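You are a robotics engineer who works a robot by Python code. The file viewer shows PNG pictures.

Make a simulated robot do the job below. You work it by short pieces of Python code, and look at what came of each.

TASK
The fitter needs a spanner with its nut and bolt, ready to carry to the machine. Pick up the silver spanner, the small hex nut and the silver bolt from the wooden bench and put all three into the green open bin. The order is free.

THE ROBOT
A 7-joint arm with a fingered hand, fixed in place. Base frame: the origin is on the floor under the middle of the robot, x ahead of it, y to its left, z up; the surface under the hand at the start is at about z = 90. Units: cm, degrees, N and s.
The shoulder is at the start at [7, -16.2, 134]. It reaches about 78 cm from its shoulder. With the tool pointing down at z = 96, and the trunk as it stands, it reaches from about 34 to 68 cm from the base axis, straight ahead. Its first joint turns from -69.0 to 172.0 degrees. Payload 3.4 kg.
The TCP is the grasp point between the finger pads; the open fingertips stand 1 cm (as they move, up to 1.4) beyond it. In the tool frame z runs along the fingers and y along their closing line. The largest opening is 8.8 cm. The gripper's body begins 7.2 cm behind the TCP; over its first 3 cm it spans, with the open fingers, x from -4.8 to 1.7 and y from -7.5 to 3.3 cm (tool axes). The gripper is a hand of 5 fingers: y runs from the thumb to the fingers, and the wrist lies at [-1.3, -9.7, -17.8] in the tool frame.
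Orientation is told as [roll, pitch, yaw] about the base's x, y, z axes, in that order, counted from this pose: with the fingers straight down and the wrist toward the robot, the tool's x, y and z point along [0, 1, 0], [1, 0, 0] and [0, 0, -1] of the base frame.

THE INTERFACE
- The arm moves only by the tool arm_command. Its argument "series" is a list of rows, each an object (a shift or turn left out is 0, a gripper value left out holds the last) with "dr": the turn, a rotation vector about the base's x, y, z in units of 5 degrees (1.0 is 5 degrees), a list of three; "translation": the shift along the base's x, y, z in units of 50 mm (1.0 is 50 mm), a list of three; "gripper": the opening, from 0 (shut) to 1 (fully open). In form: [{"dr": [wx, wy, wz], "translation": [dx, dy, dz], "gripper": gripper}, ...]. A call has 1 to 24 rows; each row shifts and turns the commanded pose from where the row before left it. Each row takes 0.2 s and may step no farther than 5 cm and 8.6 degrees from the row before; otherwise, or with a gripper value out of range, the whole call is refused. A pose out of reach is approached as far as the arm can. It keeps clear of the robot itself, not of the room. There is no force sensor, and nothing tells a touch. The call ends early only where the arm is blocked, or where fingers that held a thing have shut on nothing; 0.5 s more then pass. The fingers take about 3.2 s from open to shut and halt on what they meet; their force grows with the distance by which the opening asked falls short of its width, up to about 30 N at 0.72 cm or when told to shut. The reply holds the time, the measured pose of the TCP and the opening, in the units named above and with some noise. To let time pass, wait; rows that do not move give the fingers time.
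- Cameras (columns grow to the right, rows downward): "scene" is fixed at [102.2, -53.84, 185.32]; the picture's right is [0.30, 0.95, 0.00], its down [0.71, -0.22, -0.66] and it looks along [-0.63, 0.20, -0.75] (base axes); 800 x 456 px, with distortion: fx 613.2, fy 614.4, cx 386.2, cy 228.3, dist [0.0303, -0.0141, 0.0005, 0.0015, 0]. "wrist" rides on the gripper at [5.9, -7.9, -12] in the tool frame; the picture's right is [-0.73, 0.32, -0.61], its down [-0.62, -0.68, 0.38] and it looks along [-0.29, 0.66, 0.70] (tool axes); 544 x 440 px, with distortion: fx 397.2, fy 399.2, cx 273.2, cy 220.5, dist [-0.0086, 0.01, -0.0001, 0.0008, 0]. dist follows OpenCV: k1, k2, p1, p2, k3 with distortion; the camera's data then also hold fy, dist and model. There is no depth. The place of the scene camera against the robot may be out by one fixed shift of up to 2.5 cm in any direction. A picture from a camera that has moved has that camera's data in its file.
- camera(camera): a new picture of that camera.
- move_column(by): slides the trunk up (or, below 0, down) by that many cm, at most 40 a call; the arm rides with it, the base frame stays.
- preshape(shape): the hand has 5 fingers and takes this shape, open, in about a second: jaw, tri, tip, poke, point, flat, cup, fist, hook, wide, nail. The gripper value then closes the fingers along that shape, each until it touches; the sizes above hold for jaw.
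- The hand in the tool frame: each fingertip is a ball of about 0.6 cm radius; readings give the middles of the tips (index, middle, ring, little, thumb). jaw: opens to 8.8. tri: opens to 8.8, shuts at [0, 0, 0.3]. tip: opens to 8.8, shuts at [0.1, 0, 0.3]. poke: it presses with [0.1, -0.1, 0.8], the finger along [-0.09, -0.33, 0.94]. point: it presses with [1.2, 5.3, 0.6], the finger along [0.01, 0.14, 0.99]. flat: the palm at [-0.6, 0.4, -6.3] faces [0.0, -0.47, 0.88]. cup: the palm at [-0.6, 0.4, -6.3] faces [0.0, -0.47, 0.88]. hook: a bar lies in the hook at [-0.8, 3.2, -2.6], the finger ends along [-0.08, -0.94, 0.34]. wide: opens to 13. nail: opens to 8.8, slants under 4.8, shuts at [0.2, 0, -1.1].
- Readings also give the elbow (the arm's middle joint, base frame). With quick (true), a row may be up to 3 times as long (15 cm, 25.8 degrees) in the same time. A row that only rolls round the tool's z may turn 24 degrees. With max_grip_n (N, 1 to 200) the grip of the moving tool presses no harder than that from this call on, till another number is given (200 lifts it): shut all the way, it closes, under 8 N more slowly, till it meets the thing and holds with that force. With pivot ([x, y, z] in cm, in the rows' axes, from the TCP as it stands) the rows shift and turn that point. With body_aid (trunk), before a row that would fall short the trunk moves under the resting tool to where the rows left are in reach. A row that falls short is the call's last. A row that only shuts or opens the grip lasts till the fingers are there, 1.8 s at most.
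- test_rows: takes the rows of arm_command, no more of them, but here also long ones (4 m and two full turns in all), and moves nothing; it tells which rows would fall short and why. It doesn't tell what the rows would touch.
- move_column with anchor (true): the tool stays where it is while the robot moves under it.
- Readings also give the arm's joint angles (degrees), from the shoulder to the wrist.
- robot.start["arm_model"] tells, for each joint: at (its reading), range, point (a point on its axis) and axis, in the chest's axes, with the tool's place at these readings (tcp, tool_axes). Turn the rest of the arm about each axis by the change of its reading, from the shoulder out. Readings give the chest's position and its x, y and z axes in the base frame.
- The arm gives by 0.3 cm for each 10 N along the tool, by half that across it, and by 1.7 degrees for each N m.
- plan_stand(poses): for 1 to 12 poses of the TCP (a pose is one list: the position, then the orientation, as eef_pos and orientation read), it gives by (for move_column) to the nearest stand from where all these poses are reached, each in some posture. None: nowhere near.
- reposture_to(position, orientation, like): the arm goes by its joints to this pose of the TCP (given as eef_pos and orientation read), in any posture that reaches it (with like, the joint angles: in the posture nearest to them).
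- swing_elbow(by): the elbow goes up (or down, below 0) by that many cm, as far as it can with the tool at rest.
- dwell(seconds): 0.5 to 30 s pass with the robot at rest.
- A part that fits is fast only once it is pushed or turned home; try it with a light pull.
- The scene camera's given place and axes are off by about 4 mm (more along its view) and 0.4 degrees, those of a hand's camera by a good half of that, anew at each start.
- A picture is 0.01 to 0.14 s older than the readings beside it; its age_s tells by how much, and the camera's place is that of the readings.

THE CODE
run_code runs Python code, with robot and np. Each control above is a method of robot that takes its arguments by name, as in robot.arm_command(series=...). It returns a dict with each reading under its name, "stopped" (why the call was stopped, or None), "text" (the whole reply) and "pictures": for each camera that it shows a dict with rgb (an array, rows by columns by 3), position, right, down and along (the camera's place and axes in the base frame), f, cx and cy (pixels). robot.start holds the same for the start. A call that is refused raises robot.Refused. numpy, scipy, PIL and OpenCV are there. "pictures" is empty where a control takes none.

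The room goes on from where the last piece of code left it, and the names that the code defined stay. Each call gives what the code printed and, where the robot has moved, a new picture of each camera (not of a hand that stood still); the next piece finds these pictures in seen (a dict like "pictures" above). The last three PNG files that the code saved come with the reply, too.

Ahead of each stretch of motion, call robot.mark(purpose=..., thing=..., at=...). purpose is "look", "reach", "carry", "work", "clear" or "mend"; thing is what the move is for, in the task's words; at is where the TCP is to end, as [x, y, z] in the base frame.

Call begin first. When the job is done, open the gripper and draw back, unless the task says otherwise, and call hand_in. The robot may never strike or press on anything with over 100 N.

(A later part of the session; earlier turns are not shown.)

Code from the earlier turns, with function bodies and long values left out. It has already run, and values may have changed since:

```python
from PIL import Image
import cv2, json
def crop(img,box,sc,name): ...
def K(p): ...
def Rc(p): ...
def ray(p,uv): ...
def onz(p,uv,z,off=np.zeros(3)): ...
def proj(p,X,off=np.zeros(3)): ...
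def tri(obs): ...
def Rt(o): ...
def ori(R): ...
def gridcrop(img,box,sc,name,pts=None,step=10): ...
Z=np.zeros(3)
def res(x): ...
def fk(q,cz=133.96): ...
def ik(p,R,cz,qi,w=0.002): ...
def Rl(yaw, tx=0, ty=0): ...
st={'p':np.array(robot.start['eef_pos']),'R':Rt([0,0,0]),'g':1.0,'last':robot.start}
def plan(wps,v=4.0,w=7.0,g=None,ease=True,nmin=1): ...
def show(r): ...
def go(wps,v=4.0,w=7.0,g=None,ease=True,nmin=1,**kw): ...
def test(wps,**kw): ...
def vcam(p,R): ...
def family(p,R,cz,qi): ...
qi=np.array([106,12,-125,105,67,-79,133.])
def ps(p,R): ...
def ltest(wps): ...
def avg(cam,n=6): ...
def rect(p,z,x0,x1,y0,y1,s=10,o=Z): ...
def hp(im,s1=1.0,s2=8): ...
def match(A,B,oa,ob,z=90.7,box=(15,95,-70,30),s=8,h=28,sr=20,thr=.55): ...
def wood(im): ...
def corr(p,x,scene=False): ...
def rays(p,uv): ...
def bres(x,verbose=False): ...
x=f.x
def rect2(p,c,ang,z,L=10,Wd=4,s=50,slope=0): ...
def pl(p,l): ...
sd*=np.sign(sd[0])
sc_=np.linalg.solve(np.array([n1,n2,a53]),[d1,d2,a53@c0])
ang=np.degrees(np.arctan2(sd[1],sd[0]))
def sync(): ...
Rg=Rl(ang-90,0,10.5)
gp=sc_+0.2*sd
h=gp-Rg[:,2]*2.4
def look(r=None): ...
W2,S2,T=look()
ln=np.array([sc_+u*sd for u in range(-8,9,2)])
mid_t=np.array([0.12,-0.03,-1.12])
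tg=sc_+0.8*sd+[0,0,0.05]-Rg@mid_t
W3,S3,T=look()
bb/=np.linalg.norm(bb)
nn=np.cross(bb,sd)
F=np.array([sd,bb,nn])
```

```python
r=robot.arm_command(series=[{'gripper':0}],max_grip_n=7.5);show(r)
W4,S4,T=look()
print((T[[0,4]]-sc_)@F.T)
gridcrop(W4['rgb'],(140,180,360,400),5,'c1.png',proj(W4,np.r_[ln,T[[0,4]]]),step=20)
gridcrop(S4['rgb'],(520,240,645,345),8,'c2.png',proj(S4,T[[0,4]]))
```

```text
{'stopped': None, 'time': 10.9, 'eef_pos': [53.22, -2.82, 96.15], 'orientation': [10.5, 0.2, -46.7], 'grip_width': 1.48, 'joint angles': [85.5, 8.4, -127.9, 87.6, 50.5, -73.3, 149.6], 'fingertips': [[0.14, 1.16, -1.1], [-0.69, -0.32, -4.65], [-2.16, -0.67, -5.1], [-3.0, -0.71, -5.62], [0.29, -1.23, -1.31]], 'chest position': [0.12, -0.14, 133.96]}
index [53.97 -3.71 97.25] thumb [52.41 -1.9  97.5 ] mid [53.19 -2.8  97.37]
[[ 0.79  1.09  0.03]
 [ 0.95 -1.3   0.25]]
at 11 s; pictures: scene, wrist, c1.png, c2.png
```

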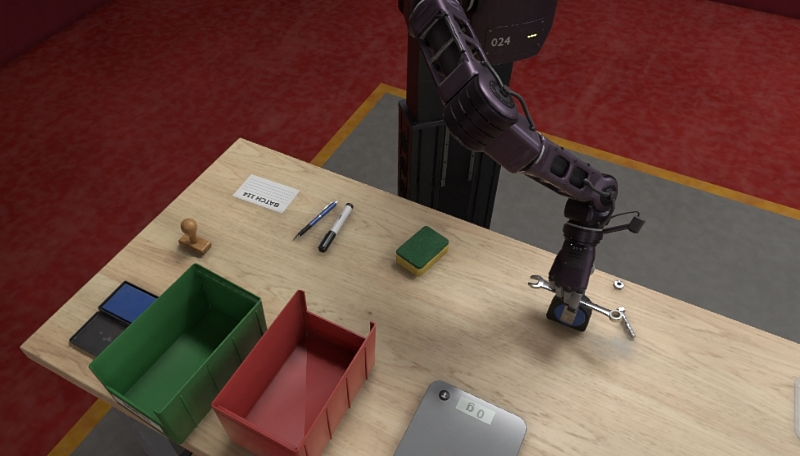

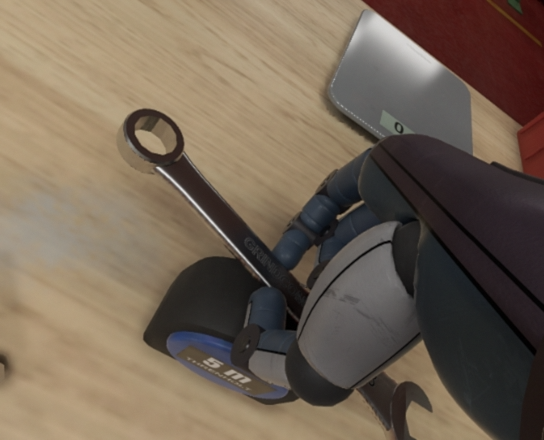

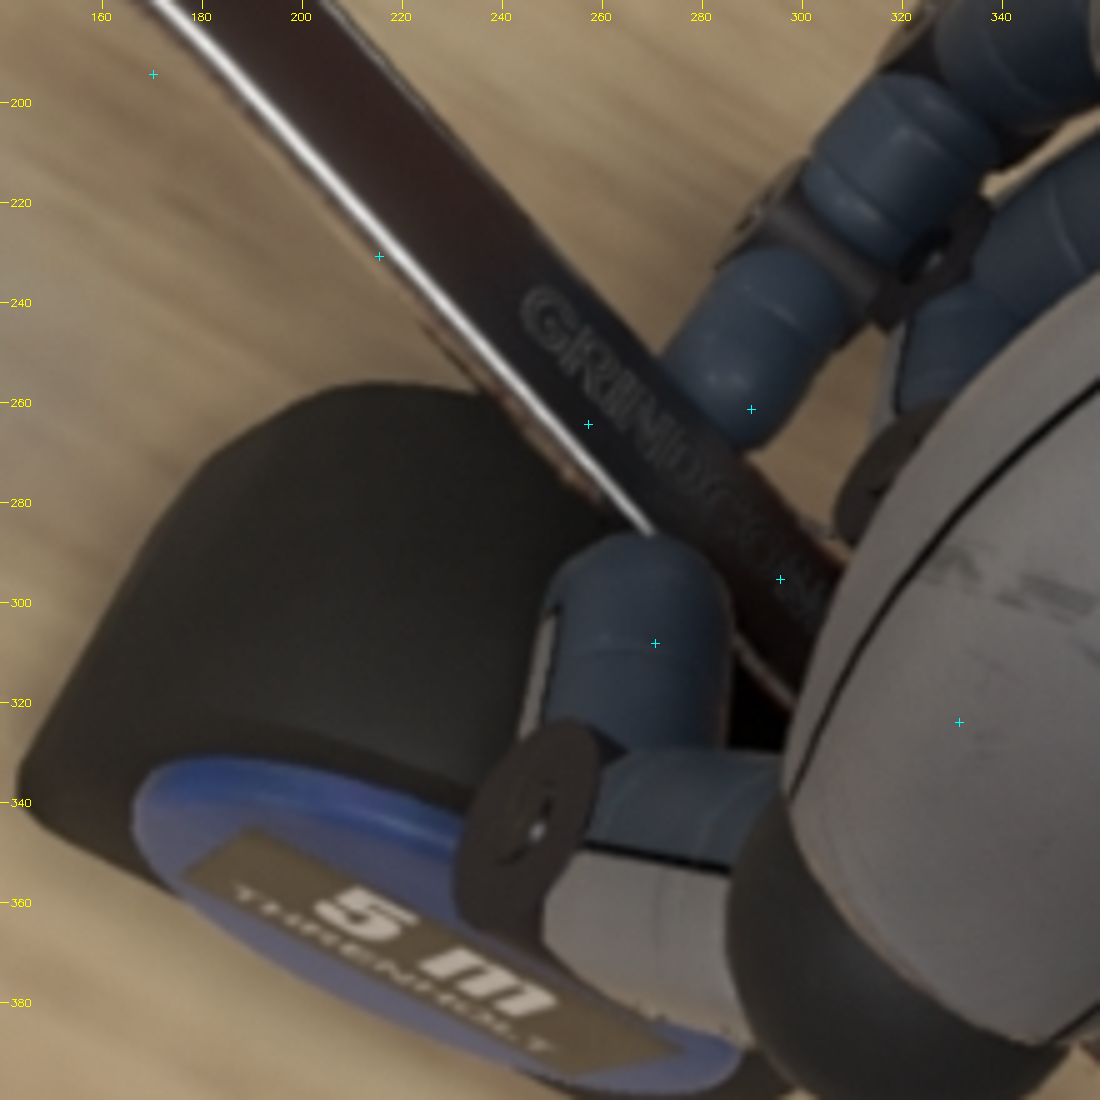

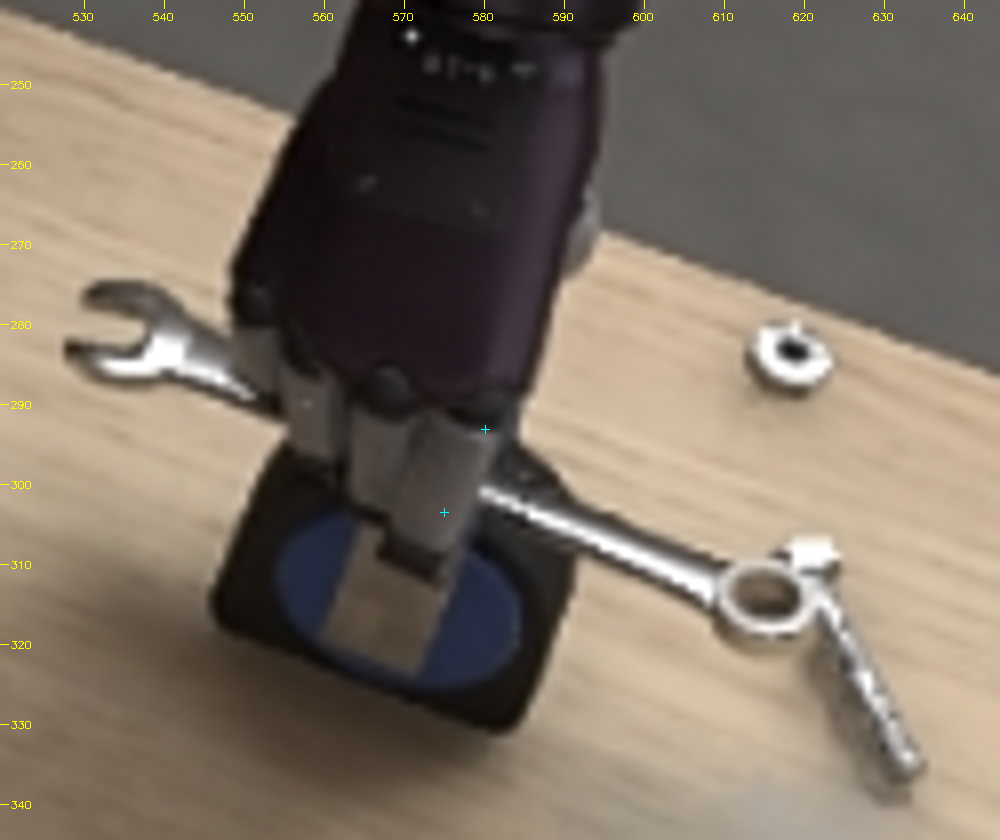

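```python
robot.mark(purpose='carry',thing='silver spanner',at=[43,-68,92.5])
sync()
r=go([(st['p']+[0,0,3.2],None)],v=0.8,ease=False)
W5,S5,T=look()
gridcrop(W5['rgb'],(140,180,360,400),5,'c1.png',proj(W5,T[[0,4]]),step=20)
gridcrop(S5['rgb'],(520,240,645,345),8,'c2.png',proj(S5,T[[0,4]]))
```

```text
{'stopped': 'stopped in row 4: the held thing left the tool; the commanded pose is now the measured one', 'time': 12.3, 'eef_pos': [53.31, -2.63, 99.18], 'orientation': [10.5, 0.2, -46.7], 'grip_width': 0.01, 'joint angles': [89.2, 9.9, -125.7, 91.7, 52.8, -76.0, 148.3], 'fingertips': [[0.35, 0.4, -0.97], [-0.66, -0.24, -3.95], [-2.15, -0.57, -4.77], [-2.99, -0.72, -5.15], [0.21, -0.61, -1.12]], 'chest position': [0.13, -0.12, 133.95]}
aim [53.22 -2.82 99.35] [ 10.5    0.   -46.55] 4 rows
index [ 53.71  -2.81 100.2 ] thumb [ 52.9   -2.19 100.32] mid [ 53.3   -2.5  100.26]
at 12 s; pictures: scene, wrist, c1.png, c2.png
```

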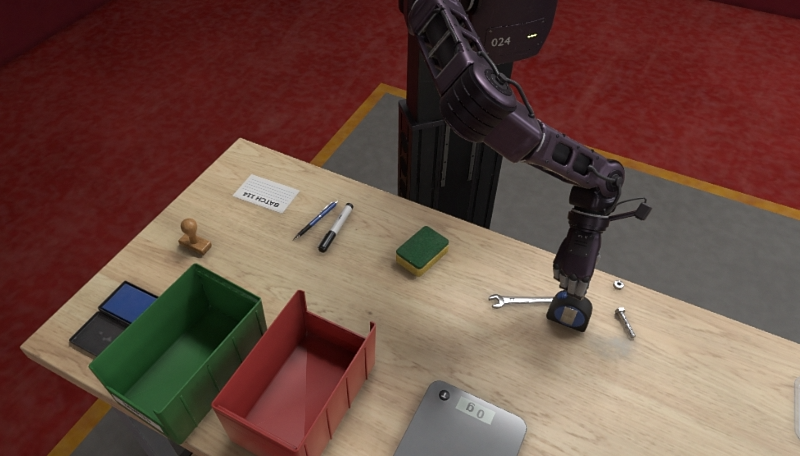

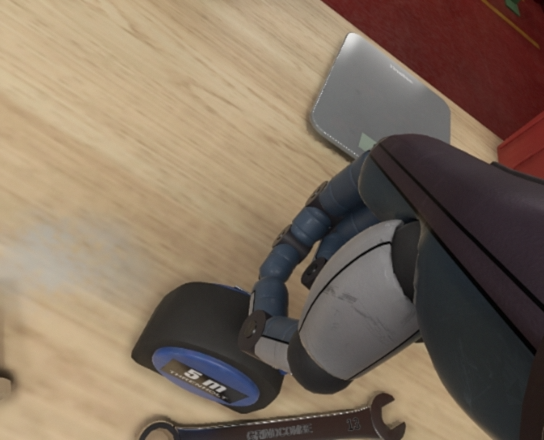

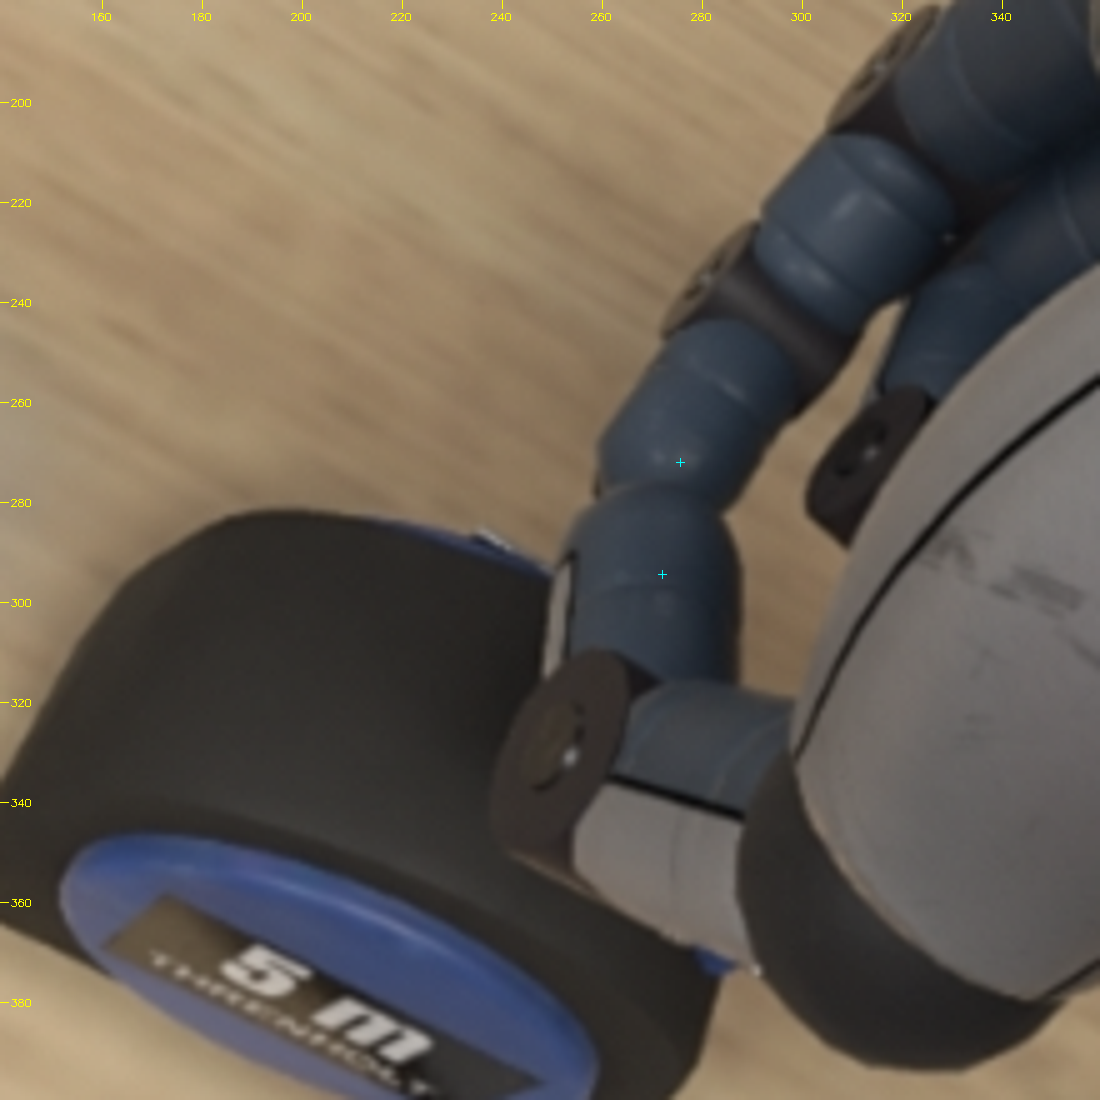

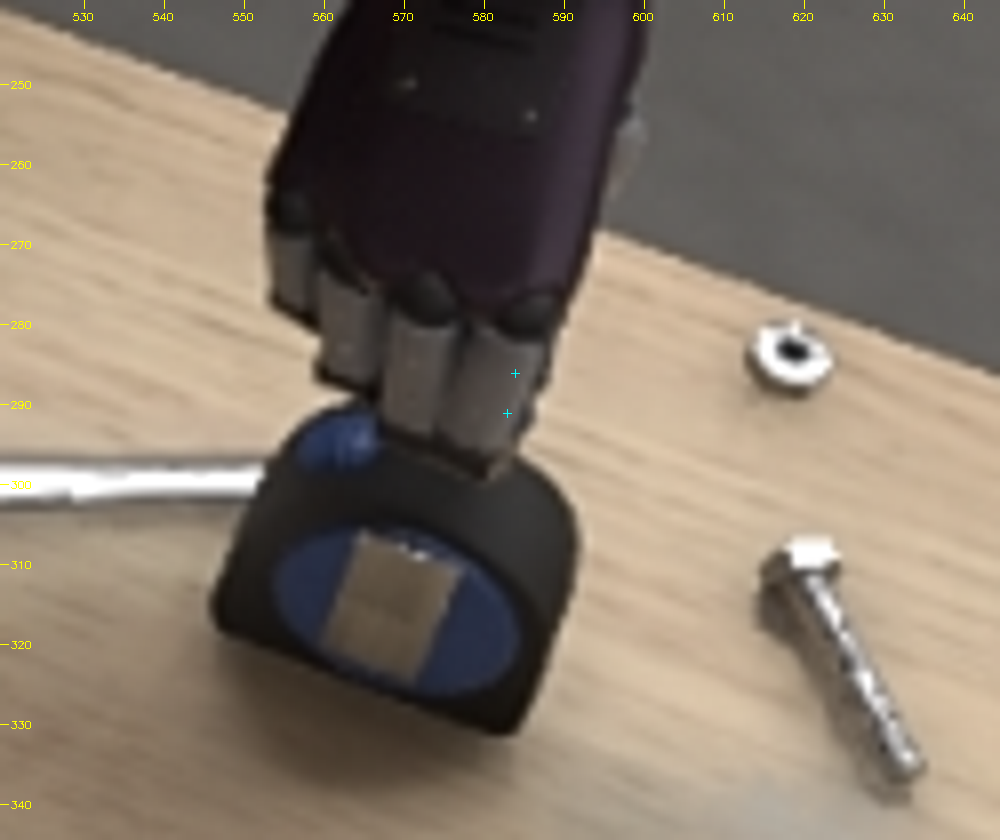

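```python
zt=90.05
for n,p,uv,z in [('open S',S5,(495,300.5),90.5),('shaft S',S5,(550,299),90.6),('ring W',W5,(156,438),90.9),('open W',W5,(391,416),90.5),('shaft W',W5,(270,432.5),90.6)]: print(n,onz(p,uv,z))
print('tape',onz(S5,(546.2,317.7),zt),onz(S5,(583,331.7),zt),onz(W5,(131,356),zt),onz(W5,(241,414),zt))
Image.fromarray(np.vstack([rect2(S5,(46.5,-5.5),72,90.6,L=10,Wd=7,s=40),rect2(W5,(46.5,-5.5),72,90.6,L=10,Wd=7,s=40)])).save('c1.png')
print(W5['rgb'].shape)
```

```text
open S [ 45.17 -13.88  90.5 ]
shaft S [48.   -3.94 90.6 ]
ring W [49.9   0.66 90.9 ]
open W [ 45.15 -13.85  90.5 ]
shaft W [47.73 -5.19 90.6 ]
tape [51.24 -6.29 90.05] [55.91 -1.36 90.05] [54.04  0.6  90.05] [49.19 -4.19 90.05]
(440, 544, 3)
at 12 s; pictures: c1.png
```

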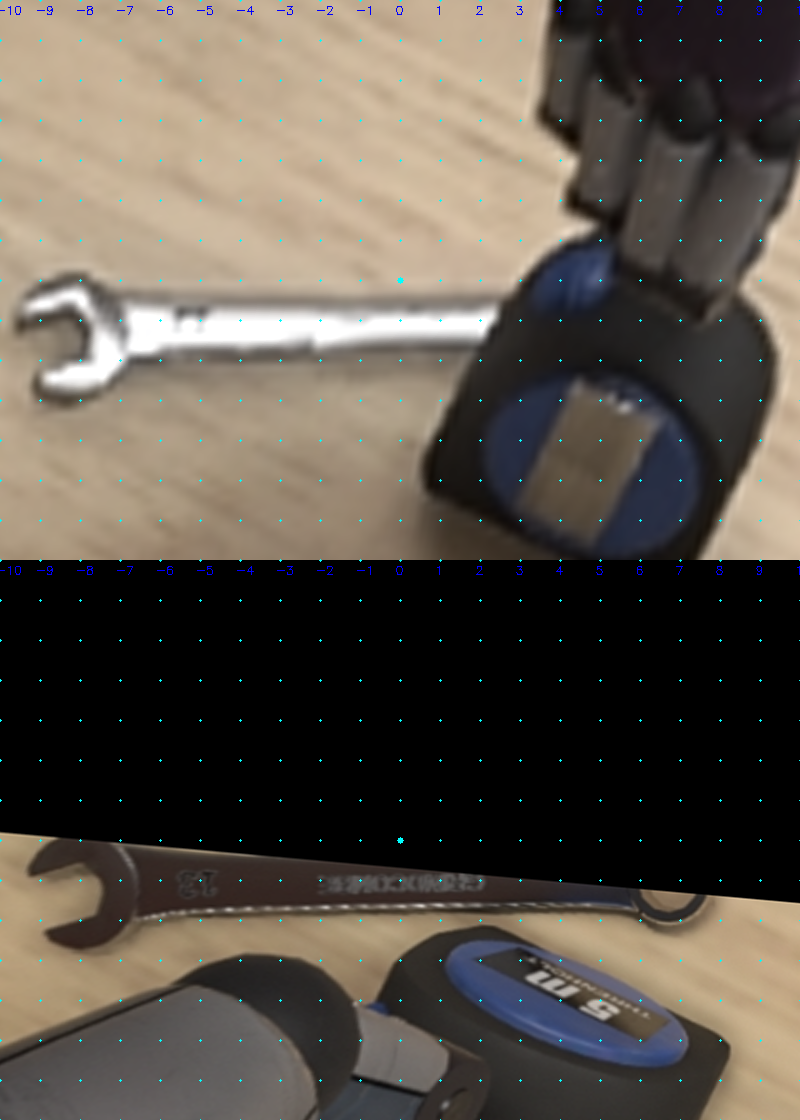

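```python
a=np.array([np.cos(np.radians(72)),np.sin(np.radians(72)),0]);b=np.array([a[1],-a[0],0])
gp=np.array([46.5,-5.5,0])-1.8*a+1.13*b
Rg=Rl(-17.3);mid_t=np.array([0.2,-0.05,0])
tg=gp-Rg@mid_t;print(tg)
robot.mark(purpose='mend',thing='silver spanner',at=[tg[0],tg[1],89.5])
sync();st['R']=Rl(-46.55,0,10.5)
wps=[(tg+[0.3,0,97.5],Rl(-22,0,2)),(tg+[0,0,94.5],Rg),(tg+[0,0,91.0],Rg)]
t=robot.test_rows(series=plan(wps,v=2.5,w=6)[0])['text'];print(t)
if t.startswith('every'):
    r=go(wps,v=2.5,w=6,g=0.28)
    W6,S6,T=look()
    Image.fromarray(np.vstack([rect2(S6,gp,72.7,90.6,L=10,Wd=4,s=50),rect2(W6,gp,72.7,90.6,L=10,Wd=5,s=50)])).save('c1.png')
    gridcrop(W6['rgb'],(140,180,360,400),5,'c2.png',proj(W6,T[[0,4]]),step=20)
```

```text
[47.01 -7.77  0.  ]
every row is in reach
fingertips at the last pose, as now bent (base frame): [[47.5, -7.6, 92.1], [46.5, -8.4, 95.1], [45.8, -9.6, 95.8], [45.4, -10.4, 96.3], [46.5, -7.4, 92.2]]
{'stopped': None, 'time': 14.3, 'eef_pos': [46.71, -7.88, 91.06], 'orientation': [0.0, 0.0, -17.4], 'grip_width': 2.39, 'joint angles': [80.5, 19.9, -133.4, 101.8, 29.5, -68.4, 132.4], 'fingertips': [[0.15, 1.8, -0.98], [-0.66, -0.24, -3.95], [-2.01, -0.6, -4.58], [-2.99, -0.72, -5.15], [0.06, -1.85, -1.16]], 'chest position': [0.11, -0.05, 134.01]}
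aim [47.01 -7.77 91.  ] [  0.    0.  -17.3] 8 rows
index [48.47 -8.28 92.04] thumb [44.96 -7.27 92.22] mid [46.72 -7.77 92.13]
at 14 s; pictures: scene, wrist, c1.png, c2.png
```

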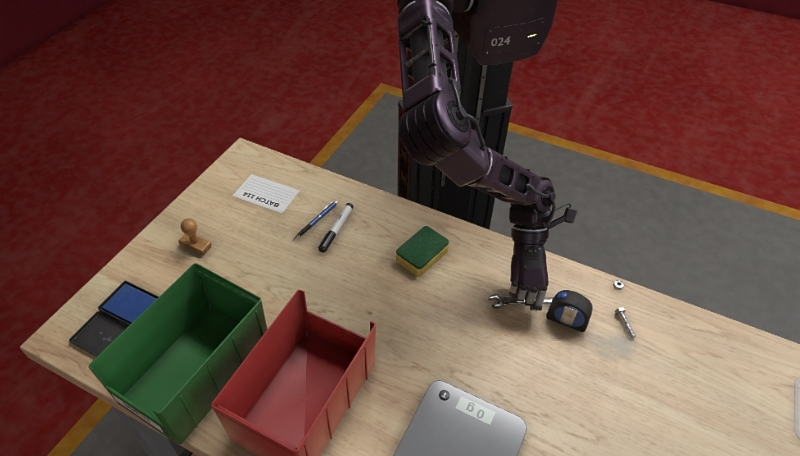

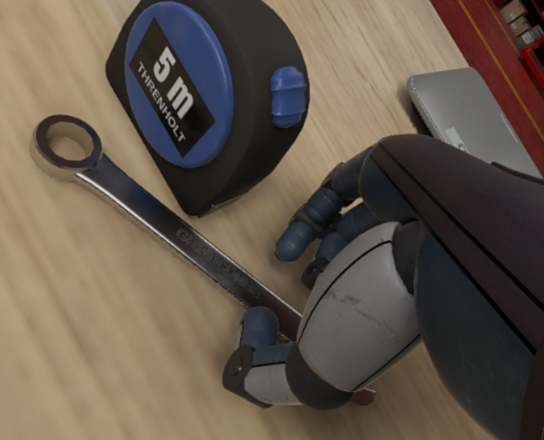

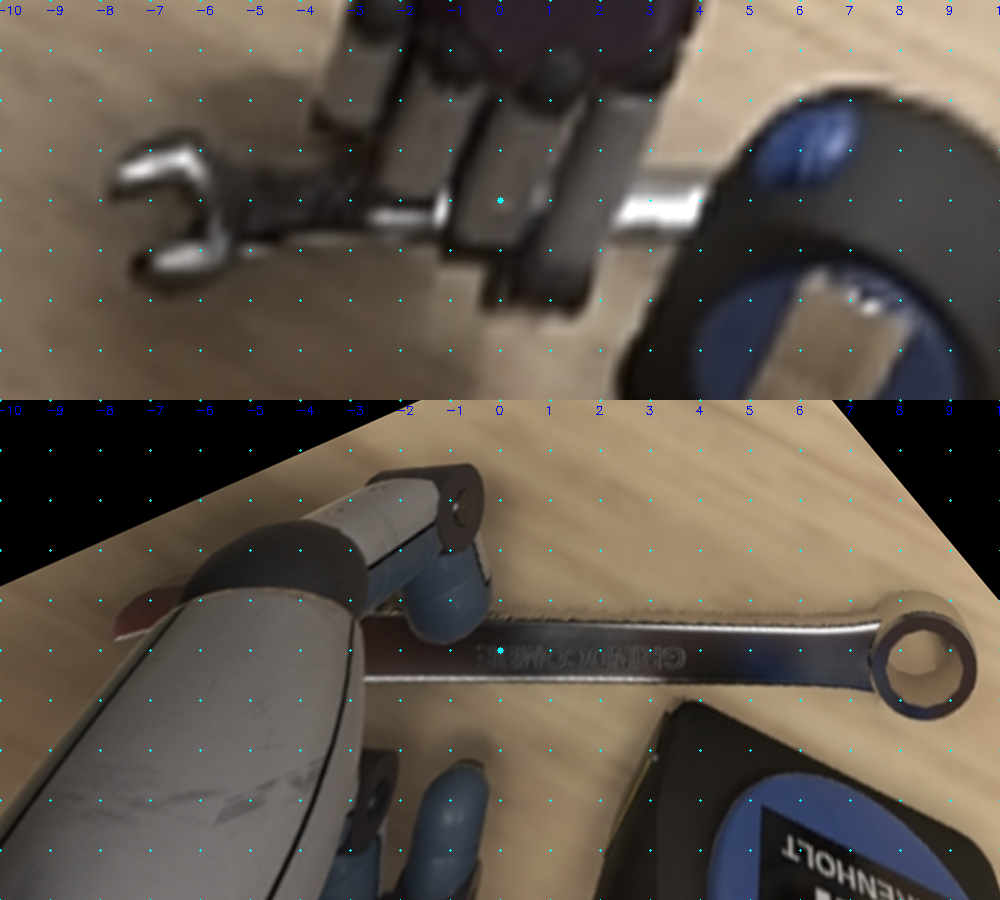

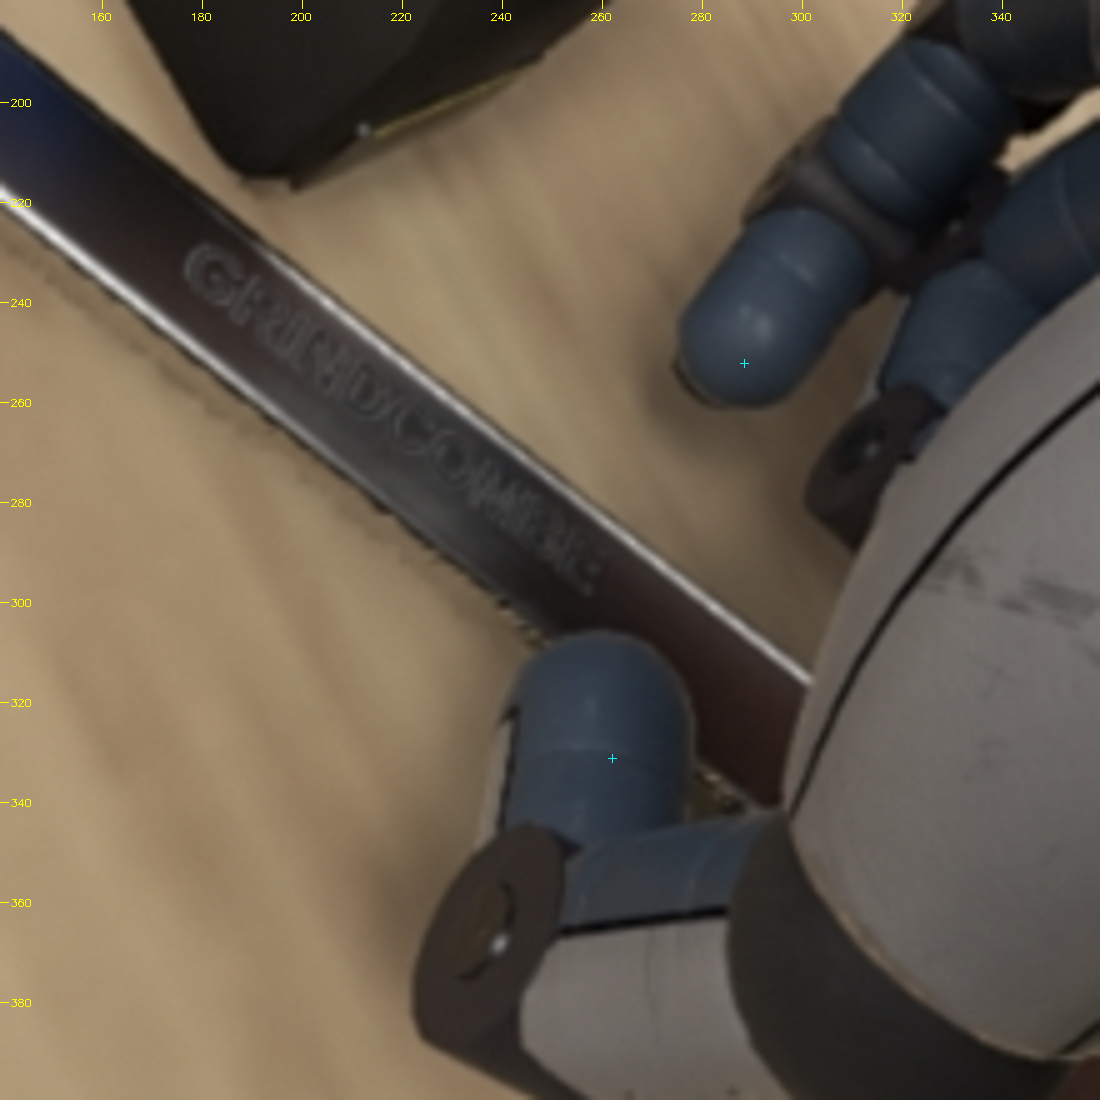

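```python
def shift(A,B,box,sr=8):
    ga=cv2.cvtColor(A['rgb'],cv2.COLOR_RGB2GRAY).astype('f4');gb=cv2.cvtColor(B['rgb'],cv2.COLOR_RGB2GRAY).astype('f4')
    x0,y0,x1,y1=box;c=cv2.matchTemplate(gb[y0-sr:y1+sr,x0-sr:x1+sr],ga[y0:y1,x0:x1],cv2.TM_CCOEFF_NORMED)
    c2=cv2.resize(c,None,fx=10,fy=10,interpolation=cv2.INTER_LANCZOS4);k,l=np.unravel_index(c2.argmax(),c2.shape)
    return round(float((l+.5)/10-.5-sr),1),round(float((k+.5)/10-.5-sr),1),round(float(c.max()),2)
def defl(A,B): print('index',shift(A,B,(274,222,312,262)),'thumb',shift(A,B,(220,325,275,395)))
sync()
r=go([(np.array([47.05,-7.72,89.55]),None)],v=0.7,ease=False)
W7,S7,T=look();defl(W6,W7)
print((T[[0,4]]-gp)@np.array([a,b]).T)
gridcrop(W7['rgb'],(200,200,340,400),6,'c2.png',proj(W7,T[[0,4]]),step=20)
```

```text
{'stopped': None, 'time': 15.3, 'eef_pos': [47.26, -7.89, 89.67], 'orientation': [0.1, -0.1, -17.4], 'grip_width': 2.39, 'joint angles': [76.6, 20.8, -130.1, 98.1, 27.6, -68.0, 129.2], 'fingertips': [[0.15, 1.8, -0.98], [-0.66, -0.24, -3.95], [-2.01, -0.6, -4.58], [-2.99, -0.72, -5.15], [0.06, -1.85, -1.16]], 'chest position': [0.12, -0.03, 133.98]}
aim [47.05 -7.72 89.55] [  0.    0.  -17.3] 3 rows
index [49.02 -8.29 90.65] thumb [45.51 -7.28 90.83] mid [47.27 -7.78 90.74]
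index (0.3, -0.2, 0.96) thumb (0.1, 0.1, 0.99)
[[-0.07  2.13]
 [-0.2  -1.52]]
at 15 s; pictures: scene, wrist, c2.png
```

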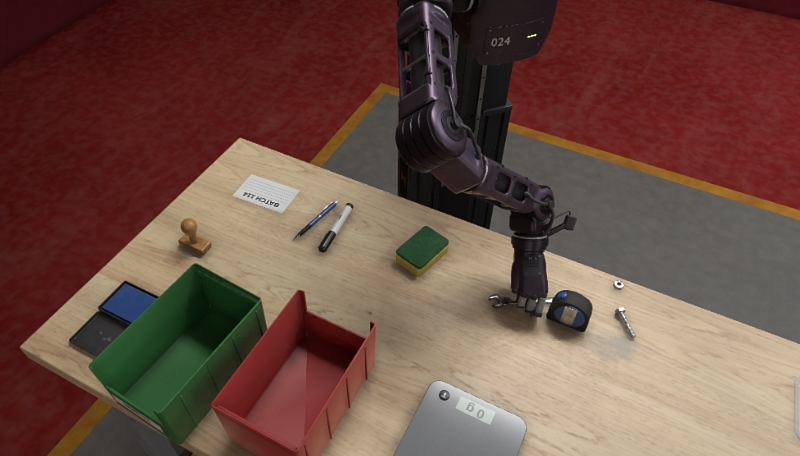

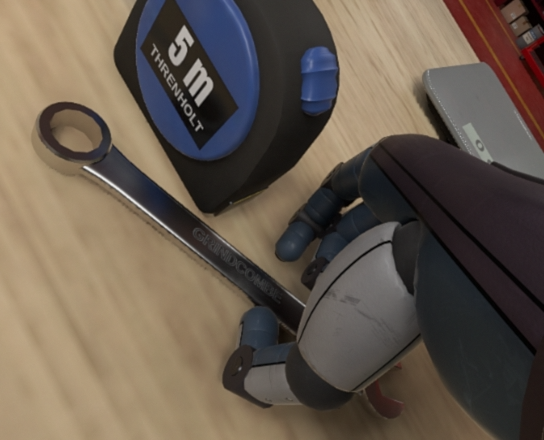

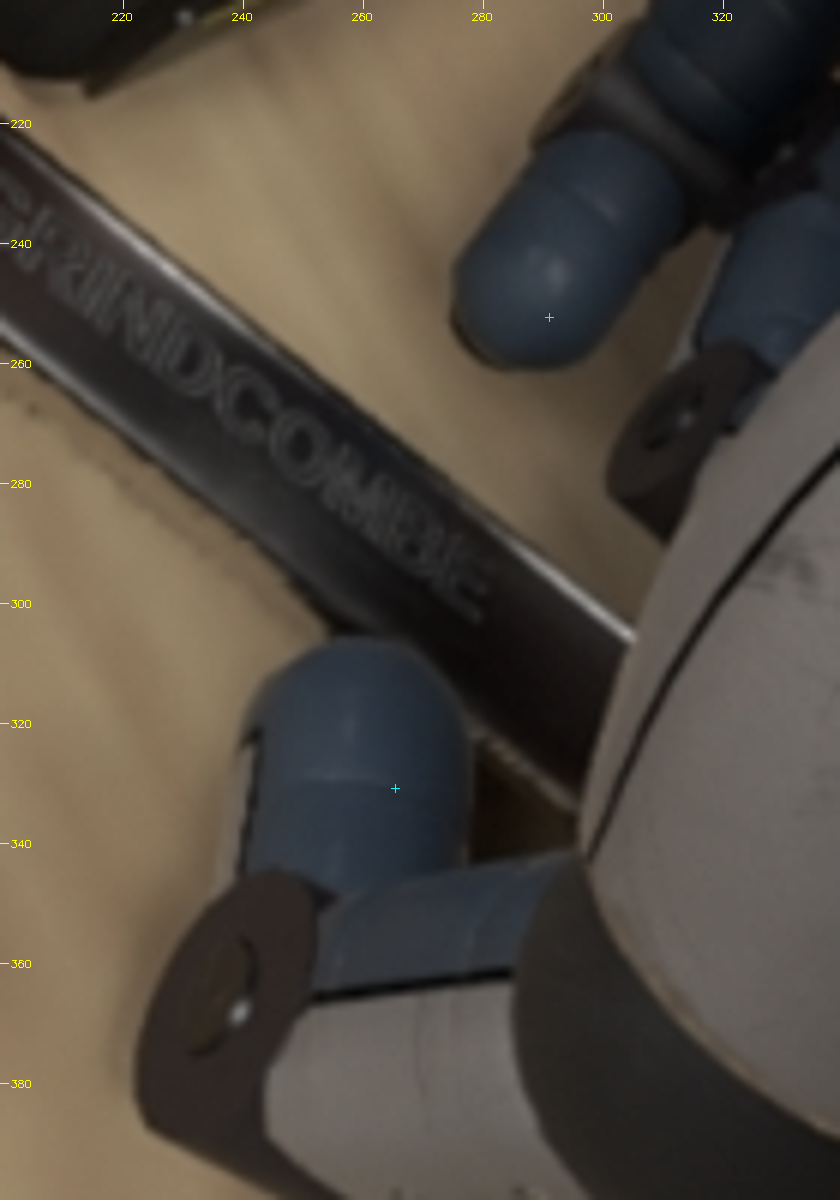

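```python
r=go([(st['p']+[0,0,-0.3]-0.15*b,None)],ease=False)
W8,S8,T=look();defl(W7,W8)
print((T[[0,4]]-gp)@np.array([a,b]).T, W8['position']-W7['position'])
gridcrop(W8['rgb'],(200,200,340,400),5,'c2.png',proj(W8,T[[0,4]]),step=20)
```

```text
{'stopped': None, 'time': 15.8, 'eef_pos': [47.33, -7.71, 89.52], 'orientation': [0.2, -0.3, -17.5], 'grip_width': 2.51, 'joint angles': [76.1, 20.6, -130.0, 97.9, 27.1, -68.2, 129.5], 'fingertips': [[0.19, 1.95, -1.09], [-0.66, -0.24, -3.95], [-2.01, -0.6, -4.58], [-2.99, -0.72, -5.15], [0.04, -1.94, -1.31]], 'chest position': [0.03, -0.17, 134.05]}
aim [46.91 -7.67 89.25] [  0.    0.  -17.3] 1 rows
index [49.24 -8.12 90.62] thumb [45.48 -7.09 90.82] mid [47.36 -7.6  90.72]
index (1.1, -1.2, 0.99) thumb (0.8, -0.2, 0.99)
[[ 0.16  2.28]
 [-0.03 -1.6 ]] [-0.26 -0.01 -0.31]
at 16 s; pictures: scene, wrist, c2.png
```

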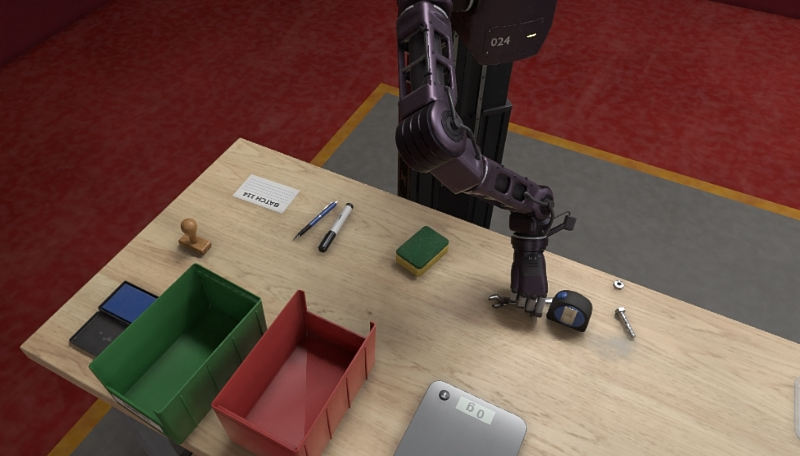

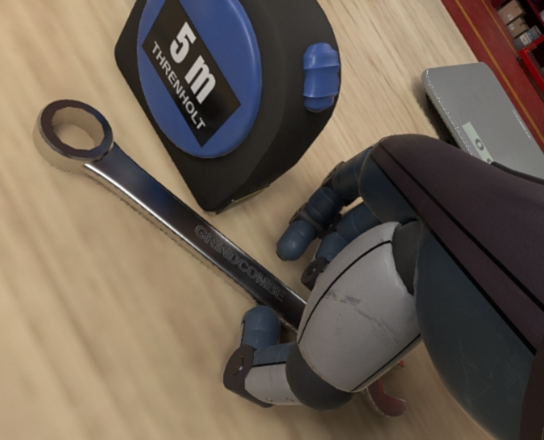

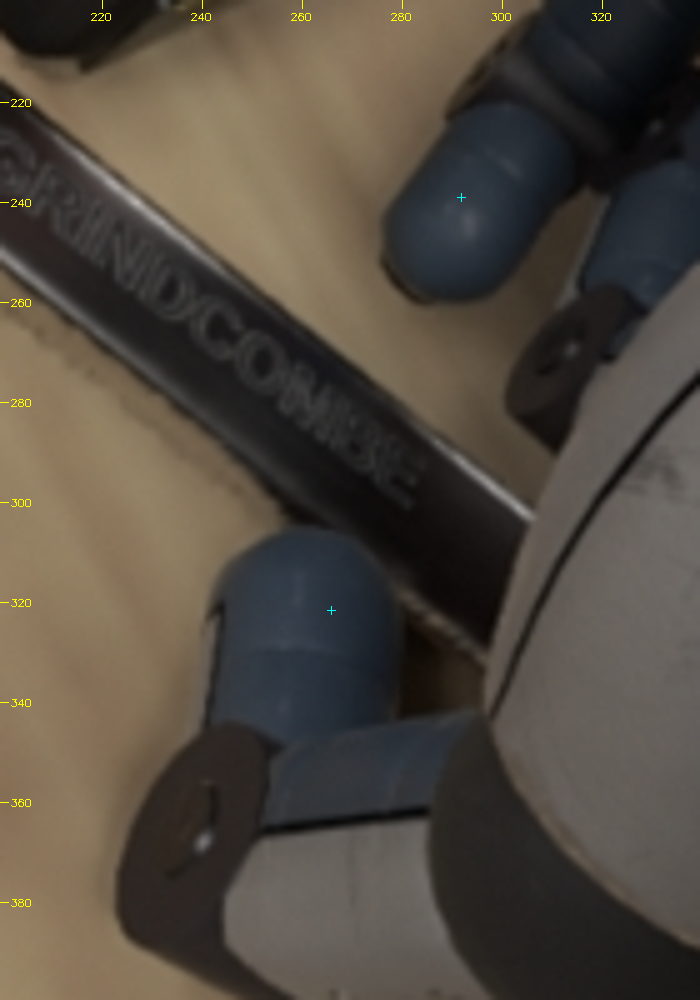

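```python
r=robot.arm_command(series=[{'gripper':0}],max_grip_n=6);show(r)
W9,S9,T=look()
print((T[[0,4]]-gp)@np.array([a,b]).T)
gridcrop(W9['rgb'],(200,200,340,400),5,'c2.png',proj(W9,T[[0,4]]),step=20)
gridcrop(S9['rgb'],(475,250,600,345),8,'c1.png')
```

```text
{'stopped': None, 'time': 17.6, 'eef_pos': [47.36, -7.71, 89.48], 'orientation': [0.2, -0.3, -17.5], 'grip_width': 1.04, 'joint angles': [76.0, 20.6, -130.0, 97.9, 27.1, -68.2, 129.6], 'fingertips': [[0.31, 0.83, -1.22], [-0.74, -0.3, -4.42], [-2.15, -0.59, -5.0], [-2.96, -0.64, -5.49], [0.2, -1.29, -1.3]], 'chest position': [0.04, -0.16, 134.03]}
index [48.24 -7.67 90.71] thumb [46.18 -7.13 90.77] mid [47.21 -7.4  90.74]
[[ 0.28  1.19]
 [ 0.15 -0.93]]
at 18 s; pictures: scene, wrist, c2.png, c1.png
```

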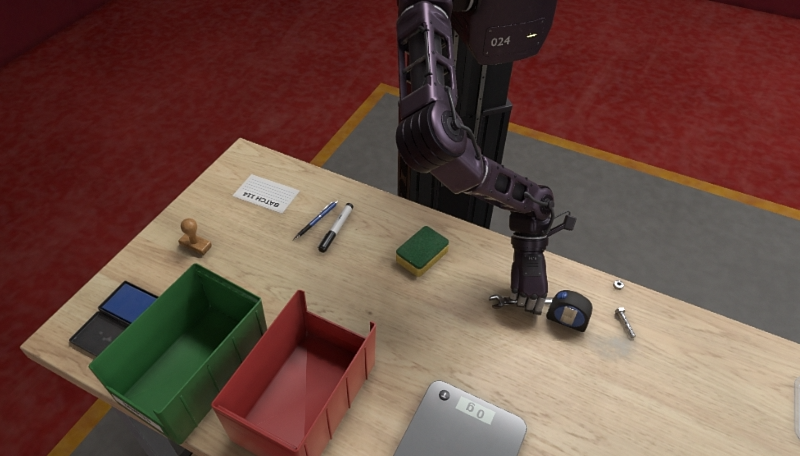

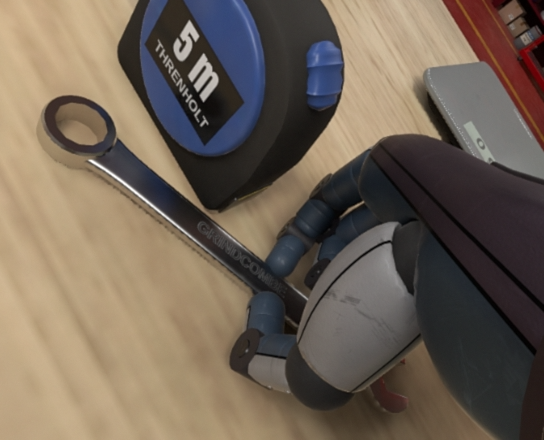

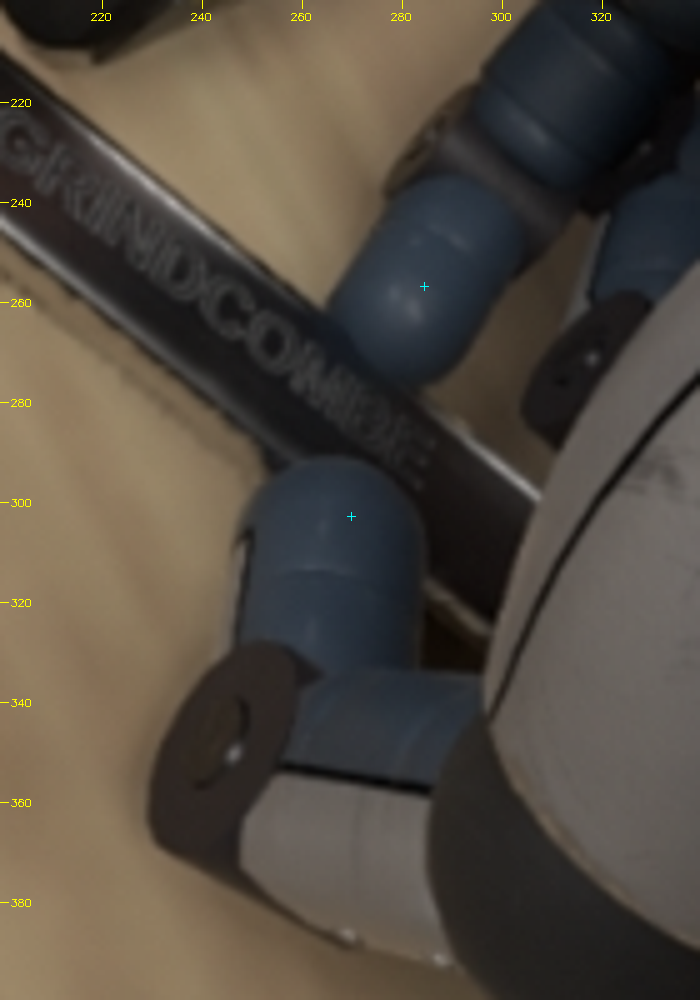

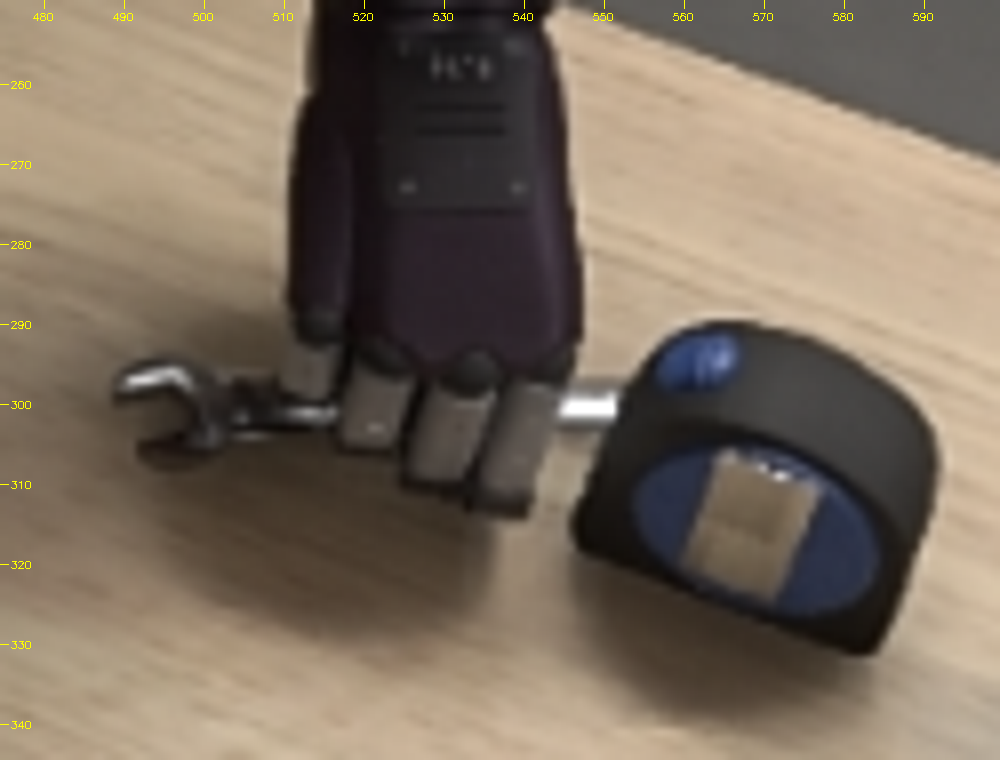

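```python
robot.mark(purpose='carry',thing='silver spanner',at=[43,-68,91])
r=go([(st['p']+[0,0,1.2],None),(st['p']+[0,0,3.0]-0.5*b,None)],v=0.65,ease=False)
W10,S10,T=look()
gridcrop(W10['rgb'],(200,200,340,400),5,'c2.png',proj(W10,T[[0,4]]),step=20)
gridcrop(S10['rgb'],(475,250,600,345),8,'c1.png')
```

```text
{'stopped': None, 'time': 19.0, 'eef_pos': [46.66, -7.39, 92.42], 'orientation': [0.2, 0.0, -17.5], 'grip_width': 0.59, 'joint angles': [79.3, 22.3, -128.4, 104.1, 29.3, -72.0, 128.6], 'fingertips': [[0.32, 0.56, -1.08], [-0.68, -0.16, -4.7], [-2.13, -0.32, -5.28], [-3.13, -0.5, -5.75], [0.14, -1.31, -1.2]], 'chest position': [0.18, -0.09, 134.06]}
aim [46.43 -7.52 92.25] [  0.    0.  -17.3] 5 rows
index [47.29 -7.26 93.5 ] thumb [45.45 -6.87 93.62] mid [46.37 -7.06 93.56]
at 19 s; pictures: scene, wrist, c2.png, c1.png
```

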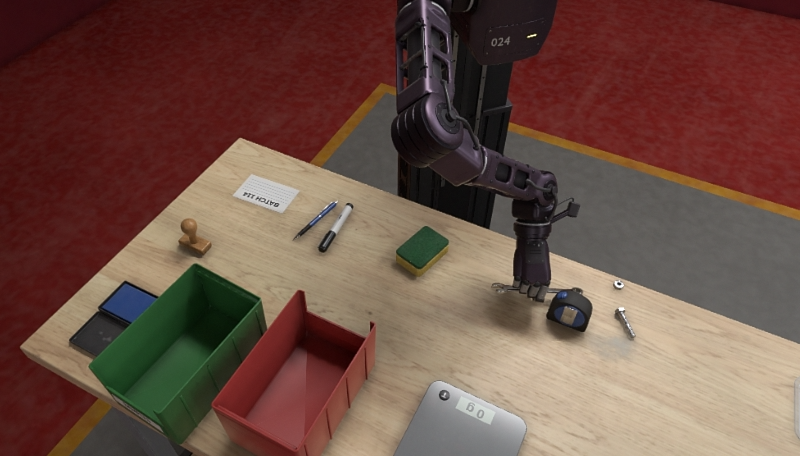

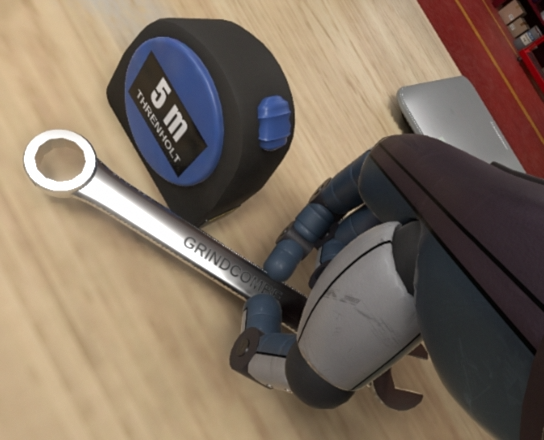

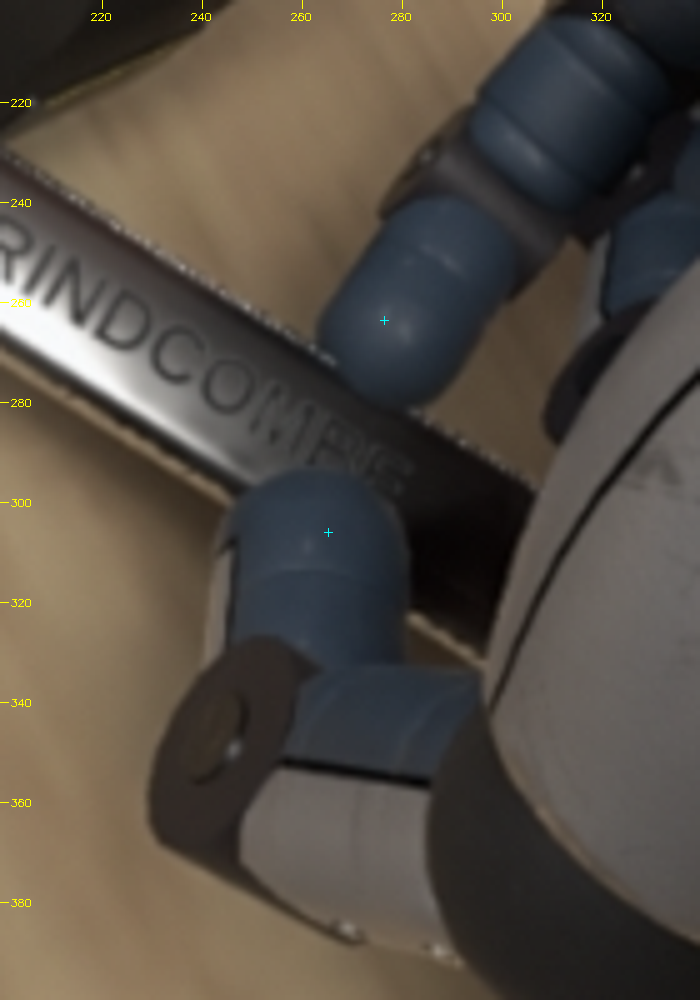

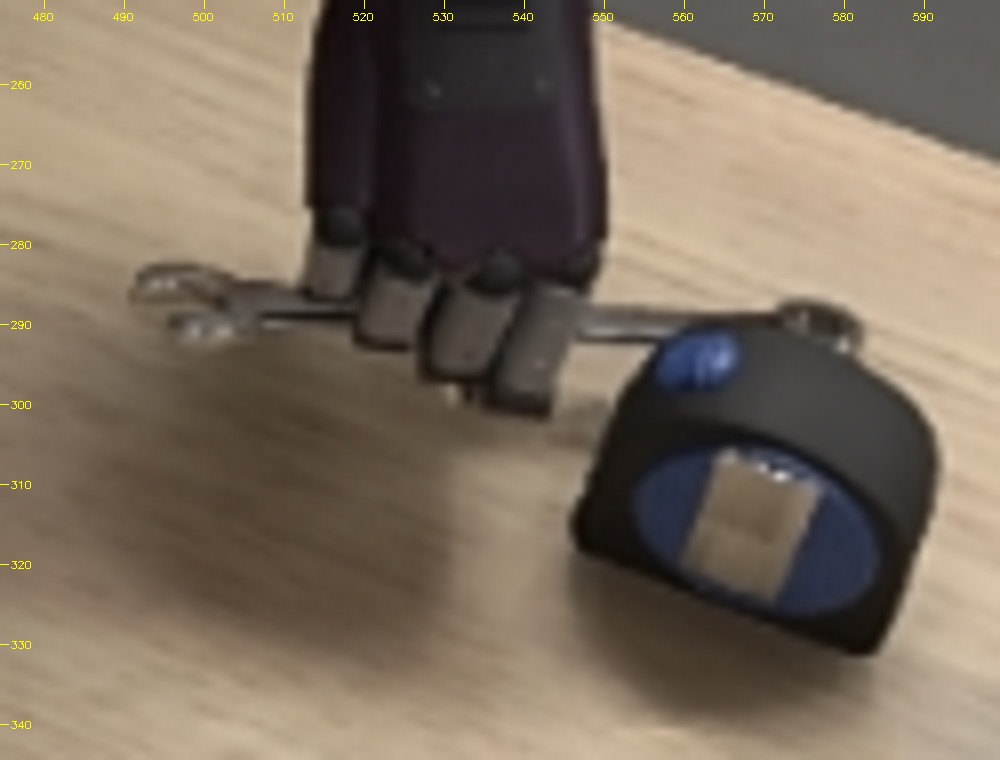

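```python
show(robot.dwell(seconds=1.5))
W11,S11,T=look()
print('ring',shift(W10,W11,(20,125,105,200),12),'text',shift(W10,W11,(180,232,250,290)));defl(W10,W11)
ring,e=tri([(S11,(577.5,289.2),Z),(W11,(60,160),Z)]);print(ring,e)
Rn=Rt(st['last']['orientation']);pn=np.array(st['last']['eef_pos']);print((ring-pn)@Rn)
gridcrop(W11['rgb'],(10,110,440,430),3,'c2.png',step=20)
```

```text
{'stopped': None, 'time': 20.5, 'eef_pos': [46.65, -7.39, 92.39], 'orientation': [0.1, -0.1, -17.4], 'grip_width': 0.5, 'joint angles': [79.3, 22.3, -128.4, 104.1, 29.3, -72.0, 128.6], 'fingertips': [[0.36, 0.69, -1.15], [-0.61, -0.17, -4.9], [-2.29, -0.37, -5.55], [-3.16, -0.44, -5.89], [0.14, -1.31, -1.2]], 'chest position': [0.19, -0.09, 134.06]}
index [47.41 -7.25 93.54] thumb [45.44 -6.87 93.59] mid [46.43 -7.06 93.56]
ring (-3.2, 3.1, 0.93) text (-1.2, 1.2, 0.95)
index (-3.0, -1.2, 0.97) thumb (0.1, -0.1, 1.0)
[48.47  0.92 92.3 ] [0.17, 0.17]
[ 8.48 -0.75  0.1 ]
at 21 s; pictures: scene, wrist, c2.png
```

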